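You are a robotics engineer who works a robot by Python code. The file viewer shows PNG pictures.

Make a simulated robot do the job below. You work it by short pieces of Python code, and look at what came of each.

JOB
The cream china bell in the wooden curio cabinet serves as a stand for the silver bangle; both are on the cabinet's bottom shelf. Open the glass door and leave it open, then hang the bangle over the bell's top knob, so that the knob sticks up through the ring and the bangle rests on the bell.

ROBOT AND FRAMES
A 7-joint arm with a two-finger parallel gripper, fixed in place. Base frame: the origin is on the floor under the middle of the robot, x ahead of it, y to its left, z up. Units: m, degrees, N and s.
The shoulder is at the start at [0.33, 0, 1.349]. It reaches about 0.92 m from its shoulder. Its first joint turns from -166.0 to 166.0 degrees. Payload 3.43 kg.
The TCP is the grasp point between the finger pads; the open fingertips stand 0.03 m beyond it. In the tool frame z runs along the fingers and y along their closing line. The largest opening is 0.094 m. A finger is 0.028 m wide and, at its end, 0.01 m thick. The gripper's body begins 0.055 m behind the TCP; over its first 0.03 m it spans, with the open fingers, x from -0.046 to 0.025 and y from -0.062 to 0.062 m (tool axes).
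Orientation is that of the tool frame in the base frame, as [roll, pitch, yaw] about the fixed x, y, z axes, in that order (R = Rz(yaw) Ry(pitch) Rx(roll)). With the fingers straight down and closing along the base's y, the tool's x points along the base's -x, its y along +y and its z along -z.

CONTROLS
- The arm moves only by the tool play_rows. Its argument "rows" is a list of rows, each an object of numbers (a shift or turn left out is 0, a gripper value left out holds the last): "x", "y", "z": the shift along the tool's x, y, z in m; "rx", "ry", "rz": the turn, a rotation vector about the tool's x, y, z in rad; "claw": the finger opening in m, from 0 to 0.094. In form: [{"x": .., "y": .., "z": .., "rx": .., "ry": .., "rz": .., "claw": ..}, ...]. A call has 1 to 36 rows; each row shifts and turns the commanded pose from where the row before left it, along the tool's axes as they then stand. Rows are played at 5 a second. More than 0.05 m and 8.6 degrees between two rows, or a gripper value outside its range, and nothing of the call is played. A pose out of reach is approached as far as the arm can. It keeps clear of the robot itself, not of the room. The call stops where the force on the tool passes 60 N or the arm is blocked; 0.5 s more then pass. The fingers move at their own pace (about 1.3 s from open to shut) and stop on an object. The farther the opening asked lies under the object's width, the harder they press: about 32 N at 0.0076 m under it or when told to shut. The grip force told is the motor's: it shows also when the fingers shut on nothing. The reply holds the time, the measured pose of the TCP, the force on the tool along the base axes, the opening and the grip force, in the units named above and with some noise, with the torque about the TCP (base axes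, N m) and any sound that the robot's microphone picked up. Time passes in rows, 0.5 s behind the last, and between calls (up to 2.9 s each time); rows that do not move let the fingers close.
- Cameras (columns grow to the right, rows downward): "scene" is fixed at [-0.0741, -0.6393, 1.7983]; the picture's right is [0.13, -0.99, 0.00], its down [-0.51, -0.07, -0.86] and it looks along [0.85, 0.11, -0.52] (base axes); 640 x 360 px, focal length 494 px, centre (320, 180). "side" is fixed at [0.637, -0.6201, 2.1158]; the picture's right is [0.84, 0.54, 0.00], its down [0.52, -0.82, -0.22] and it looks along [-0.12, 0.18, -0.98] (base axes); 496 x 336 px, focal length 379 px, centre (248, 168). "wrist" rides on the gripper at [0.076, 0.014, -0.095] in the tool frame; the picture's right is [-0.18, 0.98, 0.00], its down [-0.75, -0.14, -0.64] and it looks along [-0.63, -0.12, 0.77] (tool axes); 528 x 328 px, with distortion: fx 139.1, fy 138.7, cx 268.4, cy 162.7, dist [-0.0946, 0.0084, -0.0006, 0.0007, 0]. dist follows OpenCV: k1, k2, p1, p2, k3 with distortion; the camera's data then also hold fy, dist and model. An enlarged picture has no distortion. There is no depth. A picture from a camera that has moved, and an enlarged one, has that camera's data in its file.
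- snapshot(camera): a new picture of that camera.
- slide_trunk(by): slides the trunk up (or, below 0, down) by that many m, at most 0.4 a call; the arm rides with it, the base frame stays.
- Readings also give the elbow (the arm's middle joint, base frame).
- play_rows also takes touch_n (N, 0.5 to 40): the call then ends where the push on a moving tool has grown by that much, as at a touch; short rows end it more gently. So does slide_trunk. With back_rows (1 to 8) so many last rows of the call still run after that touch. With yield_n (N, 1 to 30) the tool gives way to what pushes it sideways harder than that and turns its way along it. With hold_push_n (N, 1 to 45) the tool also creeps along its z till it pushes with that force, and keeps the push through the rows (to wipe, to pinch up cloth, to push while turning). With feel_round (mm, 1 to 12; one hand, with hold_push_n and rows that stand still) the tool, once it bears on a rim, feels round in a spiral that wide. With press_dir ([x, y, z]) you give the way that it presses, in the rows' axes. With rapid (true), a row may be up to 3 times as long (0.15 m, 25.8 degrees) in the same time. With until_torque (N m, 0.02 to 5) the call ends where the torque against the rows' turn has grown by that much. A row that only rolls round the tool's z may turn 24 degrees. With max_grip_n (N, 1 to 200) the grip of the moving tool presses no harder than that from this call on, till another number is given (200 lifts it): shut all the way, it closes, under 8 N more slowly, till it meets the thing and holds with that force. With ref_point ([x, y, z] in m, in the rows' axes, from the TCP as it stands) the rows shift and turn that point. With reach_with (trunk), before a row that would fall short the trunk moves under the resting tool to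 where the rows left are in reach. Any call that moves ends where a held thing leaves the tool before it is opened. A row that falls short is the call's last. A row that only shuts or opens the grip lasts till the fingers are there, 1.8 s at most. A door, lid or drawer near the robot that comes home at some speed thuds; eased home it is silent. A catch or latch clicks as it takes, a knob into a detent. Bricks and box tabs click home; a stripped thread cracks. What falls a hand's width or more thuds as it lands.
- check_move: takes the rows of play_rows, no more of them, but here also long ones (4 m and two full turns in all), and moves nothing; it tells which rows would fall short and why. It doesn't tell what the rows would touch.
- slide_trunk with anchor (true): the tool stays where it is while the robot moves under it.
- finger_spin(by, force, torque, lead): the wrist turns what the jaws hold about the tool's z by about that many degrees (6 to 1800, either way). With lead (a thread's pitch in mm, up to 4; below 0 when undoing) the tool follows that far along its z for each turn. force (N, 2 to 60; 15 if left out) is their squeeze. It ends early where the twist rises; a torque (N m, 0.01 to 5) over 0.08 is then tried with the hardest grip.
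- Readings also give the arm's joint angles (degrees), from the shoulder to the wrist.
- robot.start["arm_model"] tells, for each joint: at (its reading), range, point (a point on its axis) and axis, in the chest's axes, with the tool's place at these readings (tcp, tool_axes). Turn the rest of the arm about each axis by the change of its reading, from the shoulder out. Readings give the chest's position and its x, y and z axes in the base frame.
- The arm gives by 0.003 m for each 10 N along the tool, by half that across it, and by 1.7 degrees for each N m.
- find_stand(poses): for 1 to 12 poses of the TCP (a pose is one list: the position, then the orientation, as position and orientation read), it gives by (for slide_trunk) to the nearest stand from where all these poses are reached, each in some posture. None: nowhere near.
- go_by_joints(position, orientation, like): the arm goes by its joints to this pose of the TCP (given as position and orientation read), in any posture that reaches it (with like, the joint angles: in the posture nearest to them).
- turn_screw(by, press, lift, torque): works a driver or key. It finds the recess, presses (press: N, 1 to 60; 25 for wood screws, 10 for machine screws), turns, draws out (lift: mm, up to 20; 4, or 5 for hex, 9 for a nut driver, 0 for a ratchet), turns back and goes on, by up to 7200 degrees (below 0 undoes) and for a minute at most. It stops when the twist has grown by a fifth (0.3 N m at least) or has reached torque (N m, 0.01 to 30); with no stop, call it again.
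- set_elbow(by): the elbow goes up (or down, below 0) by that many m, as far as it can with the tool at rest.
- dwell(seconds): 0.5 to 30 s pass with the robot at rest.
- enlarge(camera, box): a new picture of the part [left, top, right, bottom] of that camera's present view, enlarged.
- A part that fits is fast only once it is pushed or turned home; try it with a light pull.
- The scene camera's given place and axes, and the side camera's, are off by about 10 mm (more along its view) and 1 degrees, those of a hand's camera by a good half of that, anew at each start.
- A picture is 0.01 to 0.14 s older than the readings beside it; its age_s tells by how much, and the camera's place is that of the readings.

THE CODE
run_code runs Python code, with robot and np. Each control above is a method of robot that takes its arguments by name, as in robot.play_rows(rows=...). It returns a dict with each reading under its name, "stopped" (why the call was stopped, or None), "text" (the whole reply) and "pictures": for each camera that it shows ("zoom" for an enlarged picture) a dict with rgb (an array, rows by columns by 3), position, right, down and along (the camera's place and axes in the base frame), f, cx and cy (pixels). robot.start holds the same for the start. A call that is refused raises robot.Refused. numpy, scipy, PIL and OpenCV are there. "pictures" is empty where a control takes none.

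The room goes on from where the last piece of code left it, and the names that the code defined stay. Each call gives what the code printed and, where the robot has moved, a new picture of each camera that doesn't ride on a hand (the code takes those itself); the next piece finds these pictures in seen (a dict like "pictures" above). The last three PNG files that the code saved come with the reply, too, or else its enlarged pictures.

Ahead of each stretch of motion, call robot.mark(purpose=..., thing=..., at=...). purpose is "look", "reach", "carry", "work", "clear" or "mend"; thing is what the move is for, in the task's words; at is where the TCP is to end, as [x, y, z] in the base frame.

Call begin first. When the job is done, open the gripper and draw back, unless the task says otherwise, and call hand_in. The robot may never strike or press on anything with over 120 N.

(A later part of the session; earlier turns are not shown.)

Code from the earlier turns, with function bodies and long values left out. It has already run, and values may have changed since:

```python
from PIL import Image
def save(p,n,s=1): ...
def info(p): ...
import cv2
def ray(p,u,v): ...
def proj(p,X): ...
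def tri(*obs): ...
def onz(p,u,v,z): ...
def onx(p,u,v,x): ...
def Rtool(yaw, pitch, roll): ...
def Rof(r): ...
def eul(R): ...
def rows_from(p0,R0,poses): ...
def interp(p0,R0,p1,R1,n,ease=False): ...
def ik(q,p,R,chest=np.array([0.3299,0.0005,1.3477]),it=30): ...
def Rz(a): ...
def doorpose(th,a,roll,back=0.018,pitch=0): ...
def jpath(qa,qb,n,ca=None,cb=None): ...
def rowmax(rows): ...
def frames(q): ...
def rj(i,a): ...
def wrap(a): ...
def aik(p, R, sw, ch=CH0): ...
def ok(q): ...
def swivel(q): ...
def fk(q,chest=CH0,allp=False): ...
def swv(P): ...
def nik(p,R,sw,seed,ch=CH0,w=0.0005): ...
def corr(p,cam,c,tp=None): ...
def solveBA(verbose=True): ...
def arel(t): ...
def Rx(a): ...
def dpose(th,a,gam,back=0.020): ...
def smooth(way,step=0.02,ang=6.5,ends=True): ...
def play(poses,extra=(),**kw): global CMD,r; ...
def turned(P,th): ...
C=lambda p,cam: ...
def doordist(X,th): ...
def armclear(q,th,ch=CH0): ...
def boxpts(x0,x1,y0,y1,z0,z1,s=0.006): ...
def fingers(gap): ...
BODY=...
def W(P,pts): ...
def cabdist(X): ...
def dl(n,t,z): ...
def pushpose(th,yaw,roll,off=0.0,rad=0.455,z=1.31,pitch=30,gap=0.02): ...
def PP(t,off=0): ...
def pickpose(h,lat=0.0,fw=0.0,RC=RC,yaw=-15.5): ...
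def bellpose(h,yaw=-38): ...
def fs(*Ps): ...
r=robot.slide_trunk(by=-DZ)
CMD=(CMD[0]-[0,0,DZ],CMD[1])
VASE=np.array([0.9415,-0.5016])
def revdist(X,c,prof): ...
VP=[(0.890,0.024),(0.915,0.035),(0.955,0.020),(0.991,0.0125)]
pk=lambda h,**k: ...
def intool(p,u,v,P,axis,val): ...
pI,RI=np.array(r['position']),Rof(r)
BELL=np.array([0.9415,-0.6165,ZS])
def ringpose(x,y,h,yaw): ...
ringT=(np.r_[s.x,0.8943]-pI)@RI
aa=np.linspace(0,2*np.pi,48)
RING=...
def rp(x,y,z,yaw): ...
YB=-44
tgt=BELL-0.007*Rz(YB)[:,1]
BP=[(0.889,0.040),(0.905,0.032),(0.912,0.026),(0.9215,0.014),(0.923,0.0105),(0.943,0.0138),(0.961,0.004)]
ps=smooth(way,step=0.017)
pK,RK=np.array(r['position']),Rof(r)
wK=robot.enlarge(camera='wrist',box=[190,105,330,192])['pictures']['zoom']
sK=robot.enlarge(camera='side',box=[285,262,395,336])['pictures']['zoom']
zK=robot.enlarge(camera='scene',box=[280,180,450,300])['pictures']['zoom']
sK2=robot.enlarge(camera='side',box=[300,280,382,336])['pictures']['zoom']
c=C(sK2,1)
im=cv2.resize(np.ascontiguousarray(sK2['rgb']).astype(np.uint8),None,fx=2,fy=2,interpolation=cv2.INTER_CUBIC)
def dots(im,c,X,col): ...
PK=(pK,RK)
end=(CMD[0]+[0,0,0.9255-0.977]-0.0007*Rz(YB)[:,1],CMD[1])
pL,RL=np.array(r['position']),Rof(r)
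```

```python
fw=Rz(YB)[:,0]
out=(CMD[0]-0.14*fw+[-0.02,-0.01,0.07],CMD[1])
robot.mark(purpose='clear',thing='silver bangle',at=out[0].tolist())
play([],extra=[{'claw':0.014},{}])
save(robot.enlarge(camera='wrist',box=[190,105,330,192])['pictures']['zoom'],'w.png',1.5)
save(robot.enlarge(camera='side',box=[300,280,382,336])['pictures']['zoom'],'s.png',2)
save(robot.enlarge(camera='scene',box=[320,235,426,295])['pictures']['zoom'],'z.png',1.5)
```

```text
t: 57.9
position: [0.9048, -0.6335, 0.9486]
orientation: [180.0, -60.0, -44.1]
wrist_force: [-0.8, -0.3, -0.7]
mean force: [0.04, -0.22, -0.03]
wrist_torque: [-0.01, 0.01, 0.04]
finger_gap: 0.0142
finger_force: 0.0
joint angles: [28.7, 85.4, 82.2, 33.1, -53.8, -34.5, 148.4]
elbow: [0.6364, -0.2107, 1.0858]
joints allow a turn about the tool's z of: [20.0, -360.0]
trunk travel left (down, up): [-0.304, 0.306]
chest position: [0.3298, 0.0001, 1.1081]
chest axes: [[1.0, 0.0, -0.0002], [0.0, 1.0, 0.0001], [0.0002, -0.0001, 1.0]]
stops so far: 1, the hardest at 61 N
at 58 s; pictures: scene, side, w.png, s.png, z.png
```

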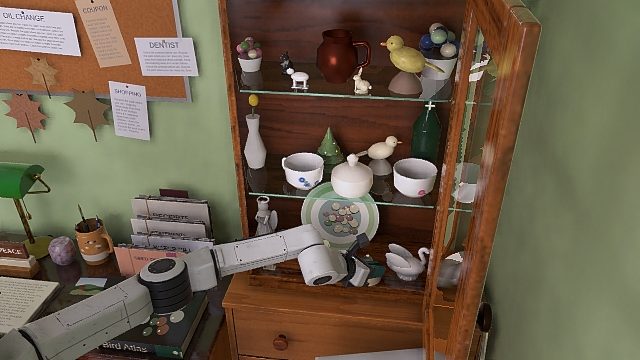

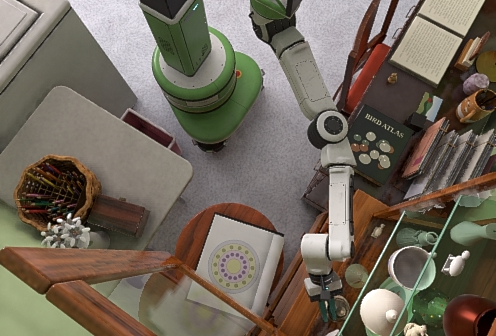

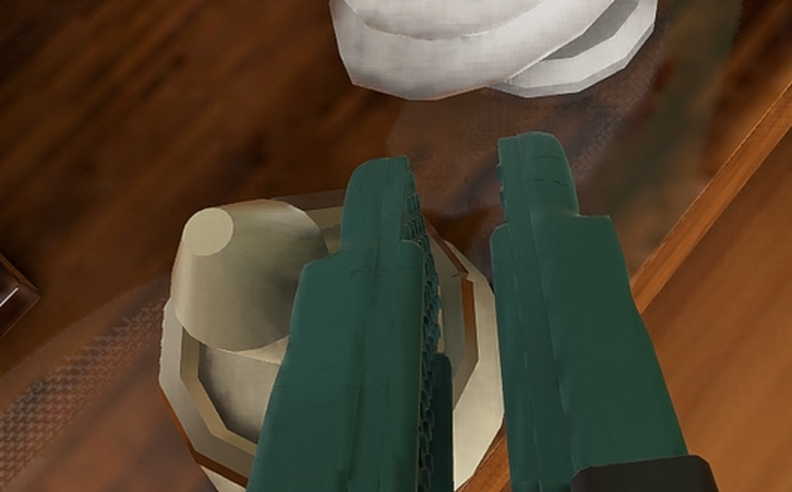

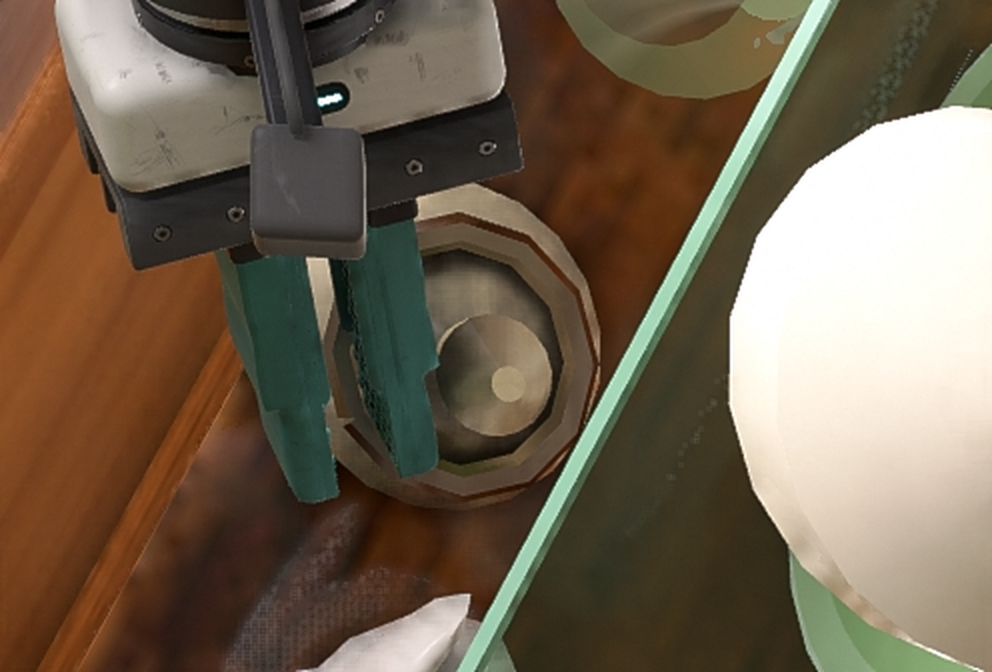

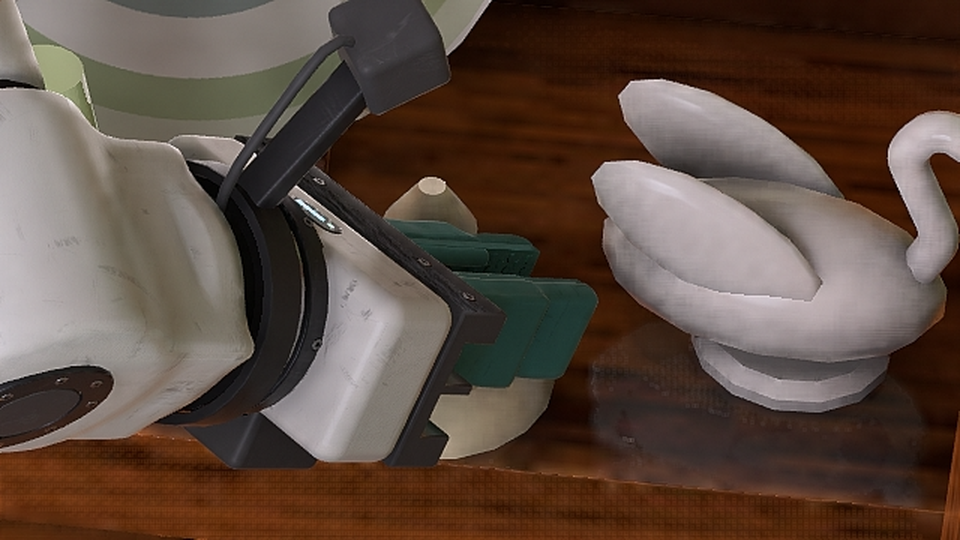

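```python
l=Rz(YB)[:,1];p=CMD[0]
way=[CMD,(p-0.008*fw-0.004*l+[0,0,0.009],CMD[1]),(p-0.04*fw-0.014*l+[0,0,0.03],CMD[1]),(np.array([0.74,-0.54,1.03]),Rtool(-38,30,0))]
ps=interp(*way[0],*way[1],2)+smooth(way[1:],step=0.02)
gaps=[0.0142 if P[0][0]>0.84 else 0.094 for P in ps]
cl=[(round(revdist(X,BELL[:2],BP),3),round(revdist(X,VASE,VP),3),round(float(doordist(X,88).min()),2)) for P,g_ in zip(ps,gaps) for X in [W(P,np.r_[fingers(g_),BODY])]];print(cl)
assert min(min(c) for c in cl)>0.004 and 'every row' in robot.check_move(rows=rows_from(*CMD,ps))['text']
robot.mark(purpose='clear',thing='silver bangle',at=ps[-1][0].tolist())
play([P+((g_ if g_>0.05 else None),) for P,g_ in zip(ps,gaps)])
save(robot.enlarge(camera='side',box=[285,256,403,336])['pictures']['zoom'],'s.png',2)
save(robot.enlarge(camera='scene',box=[235,205,425,312])['pictures']['zoom'],'z.png',2)
save(robot.enlarge(camera='wrist',box=[90,20,330,200])['pictures']['zoom'],'w.png',2)
```

```text
[(0.009, 0.04, 0.1), (0.011, 0.044, 0.1), (0.016, 0.05, 0.1), (0.025, 0.057, 0.11), (0.039, 0.067, 0.11), (0.055, 0.079, 0.12), (0.061, 0.066, 0.1), (0.081, 0.073, 0.11), (0.101, 0.082, 0.12), (0.12, 0.092, 0.13), (0.138, 0.102, 0.13), (0.154, 0.113, 0.14), (0.169, 0.124, 0.15), (0.18, 0.133, 0.15)]
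t: 61.1
position: [0.7402, -0.5405, 1.0298]
orientation: [179.9, -60.3, -37.9]
wrist_force: [-0.8, -0.8, -0.3]
wrist_torque: [0.02, -0.02, 0.0]
finger_gap: 0.094
finger_force: 0.0
joint angles: [11.6, 98.1, 86.6, 92.8, -41.1, -71.5, 104.7]
elbow: [0.6811, -0.1113, 1.1627]
joints allow a turn about the tool's z of: [80.0, -360.0]
trunk travel left (down, up): [-0.304, 0.306]
chest position: [0.3298, 0.0001, 1.1082]
chest axes: [[1.0, 0.0, -0.0002], [0.0, 1.0, 0.0001], [0.0002, -0.0001, 1.0]]
stops so far: 1, the hardest at 61 N
at 61 s; pictures: scene, side, s.png, z.png, w.png
```

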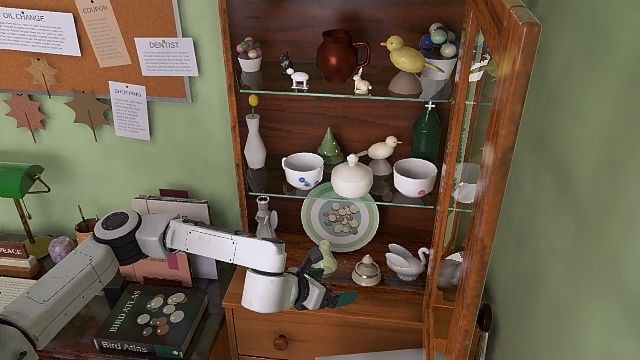

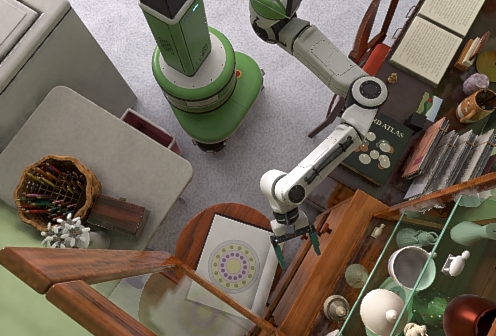

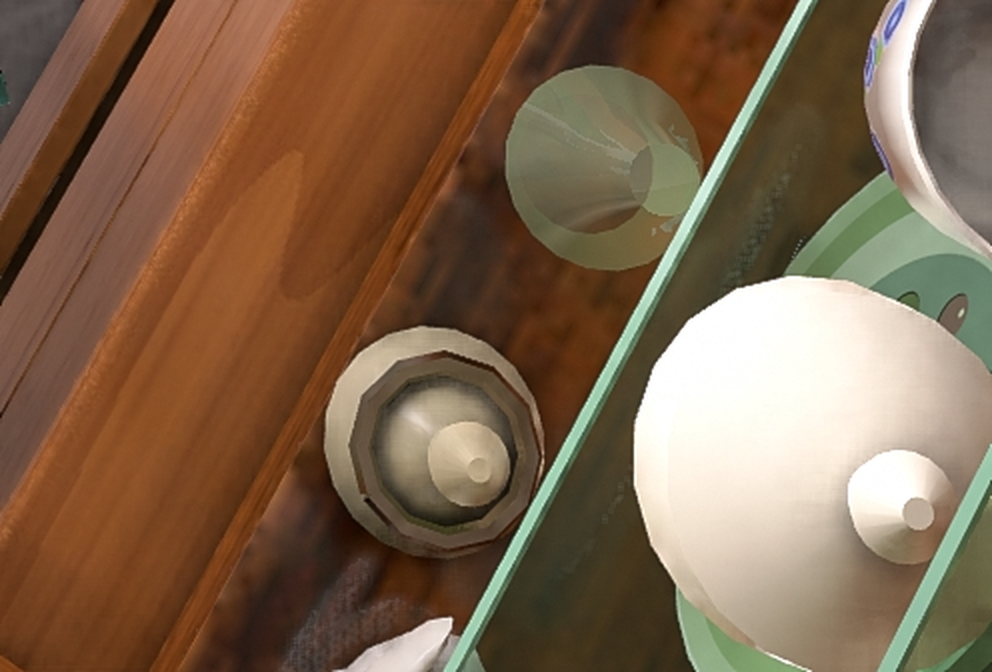

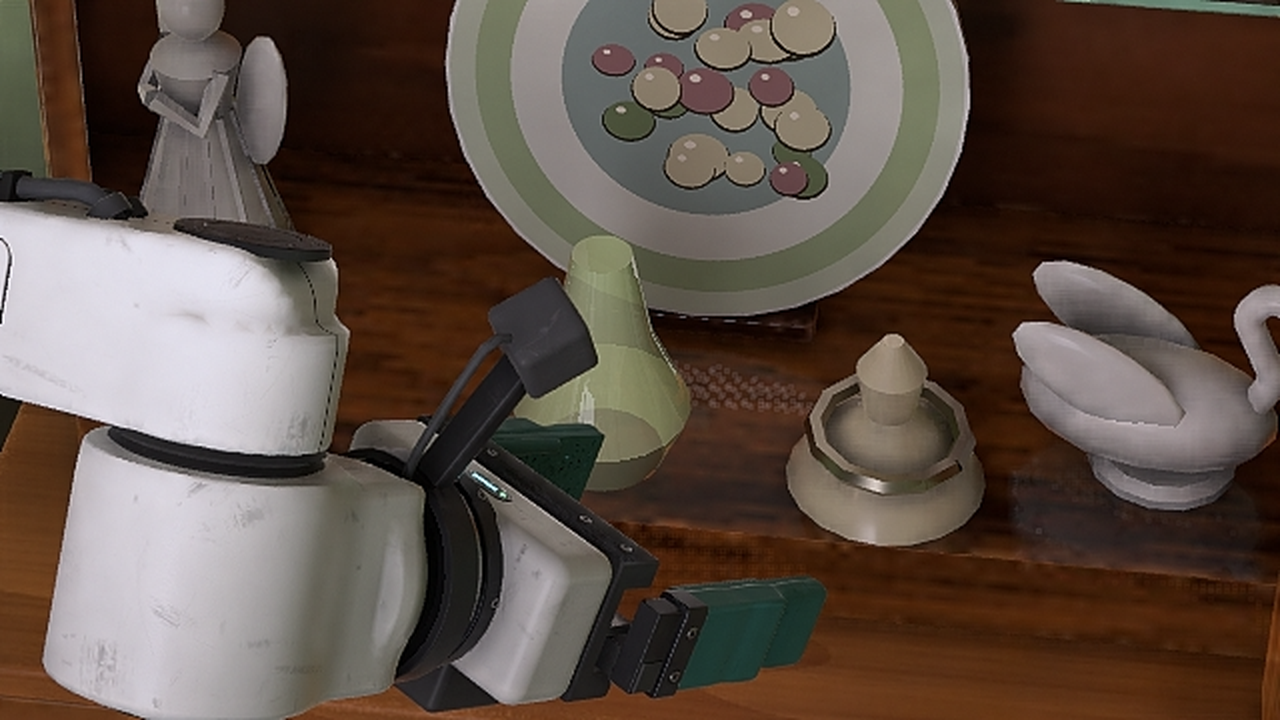

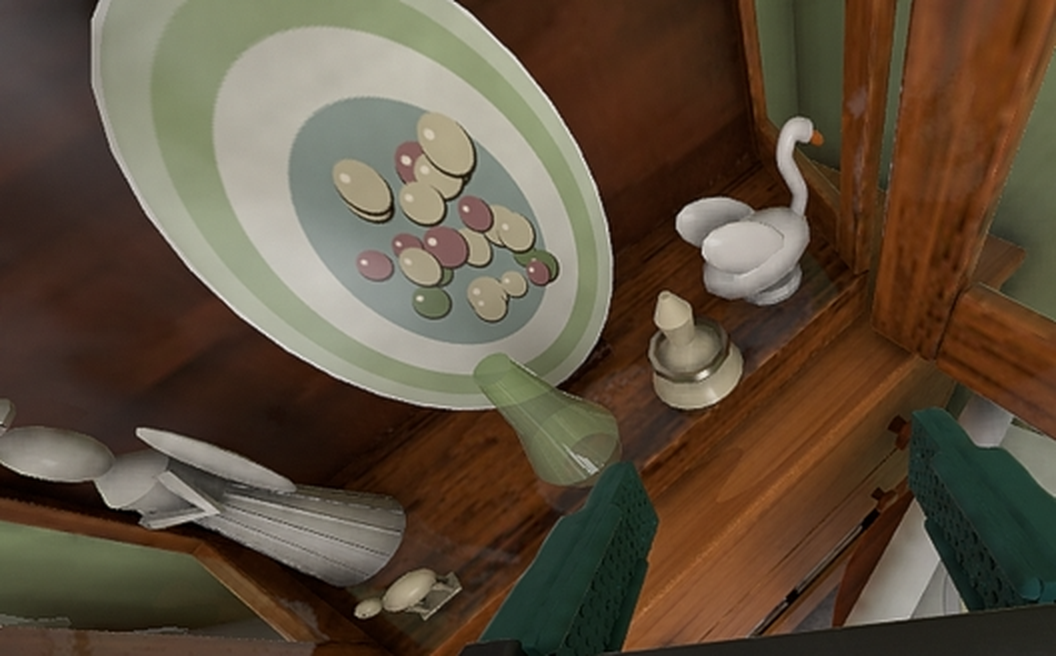

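Request:
hand_in()

```text
Handed in.
```

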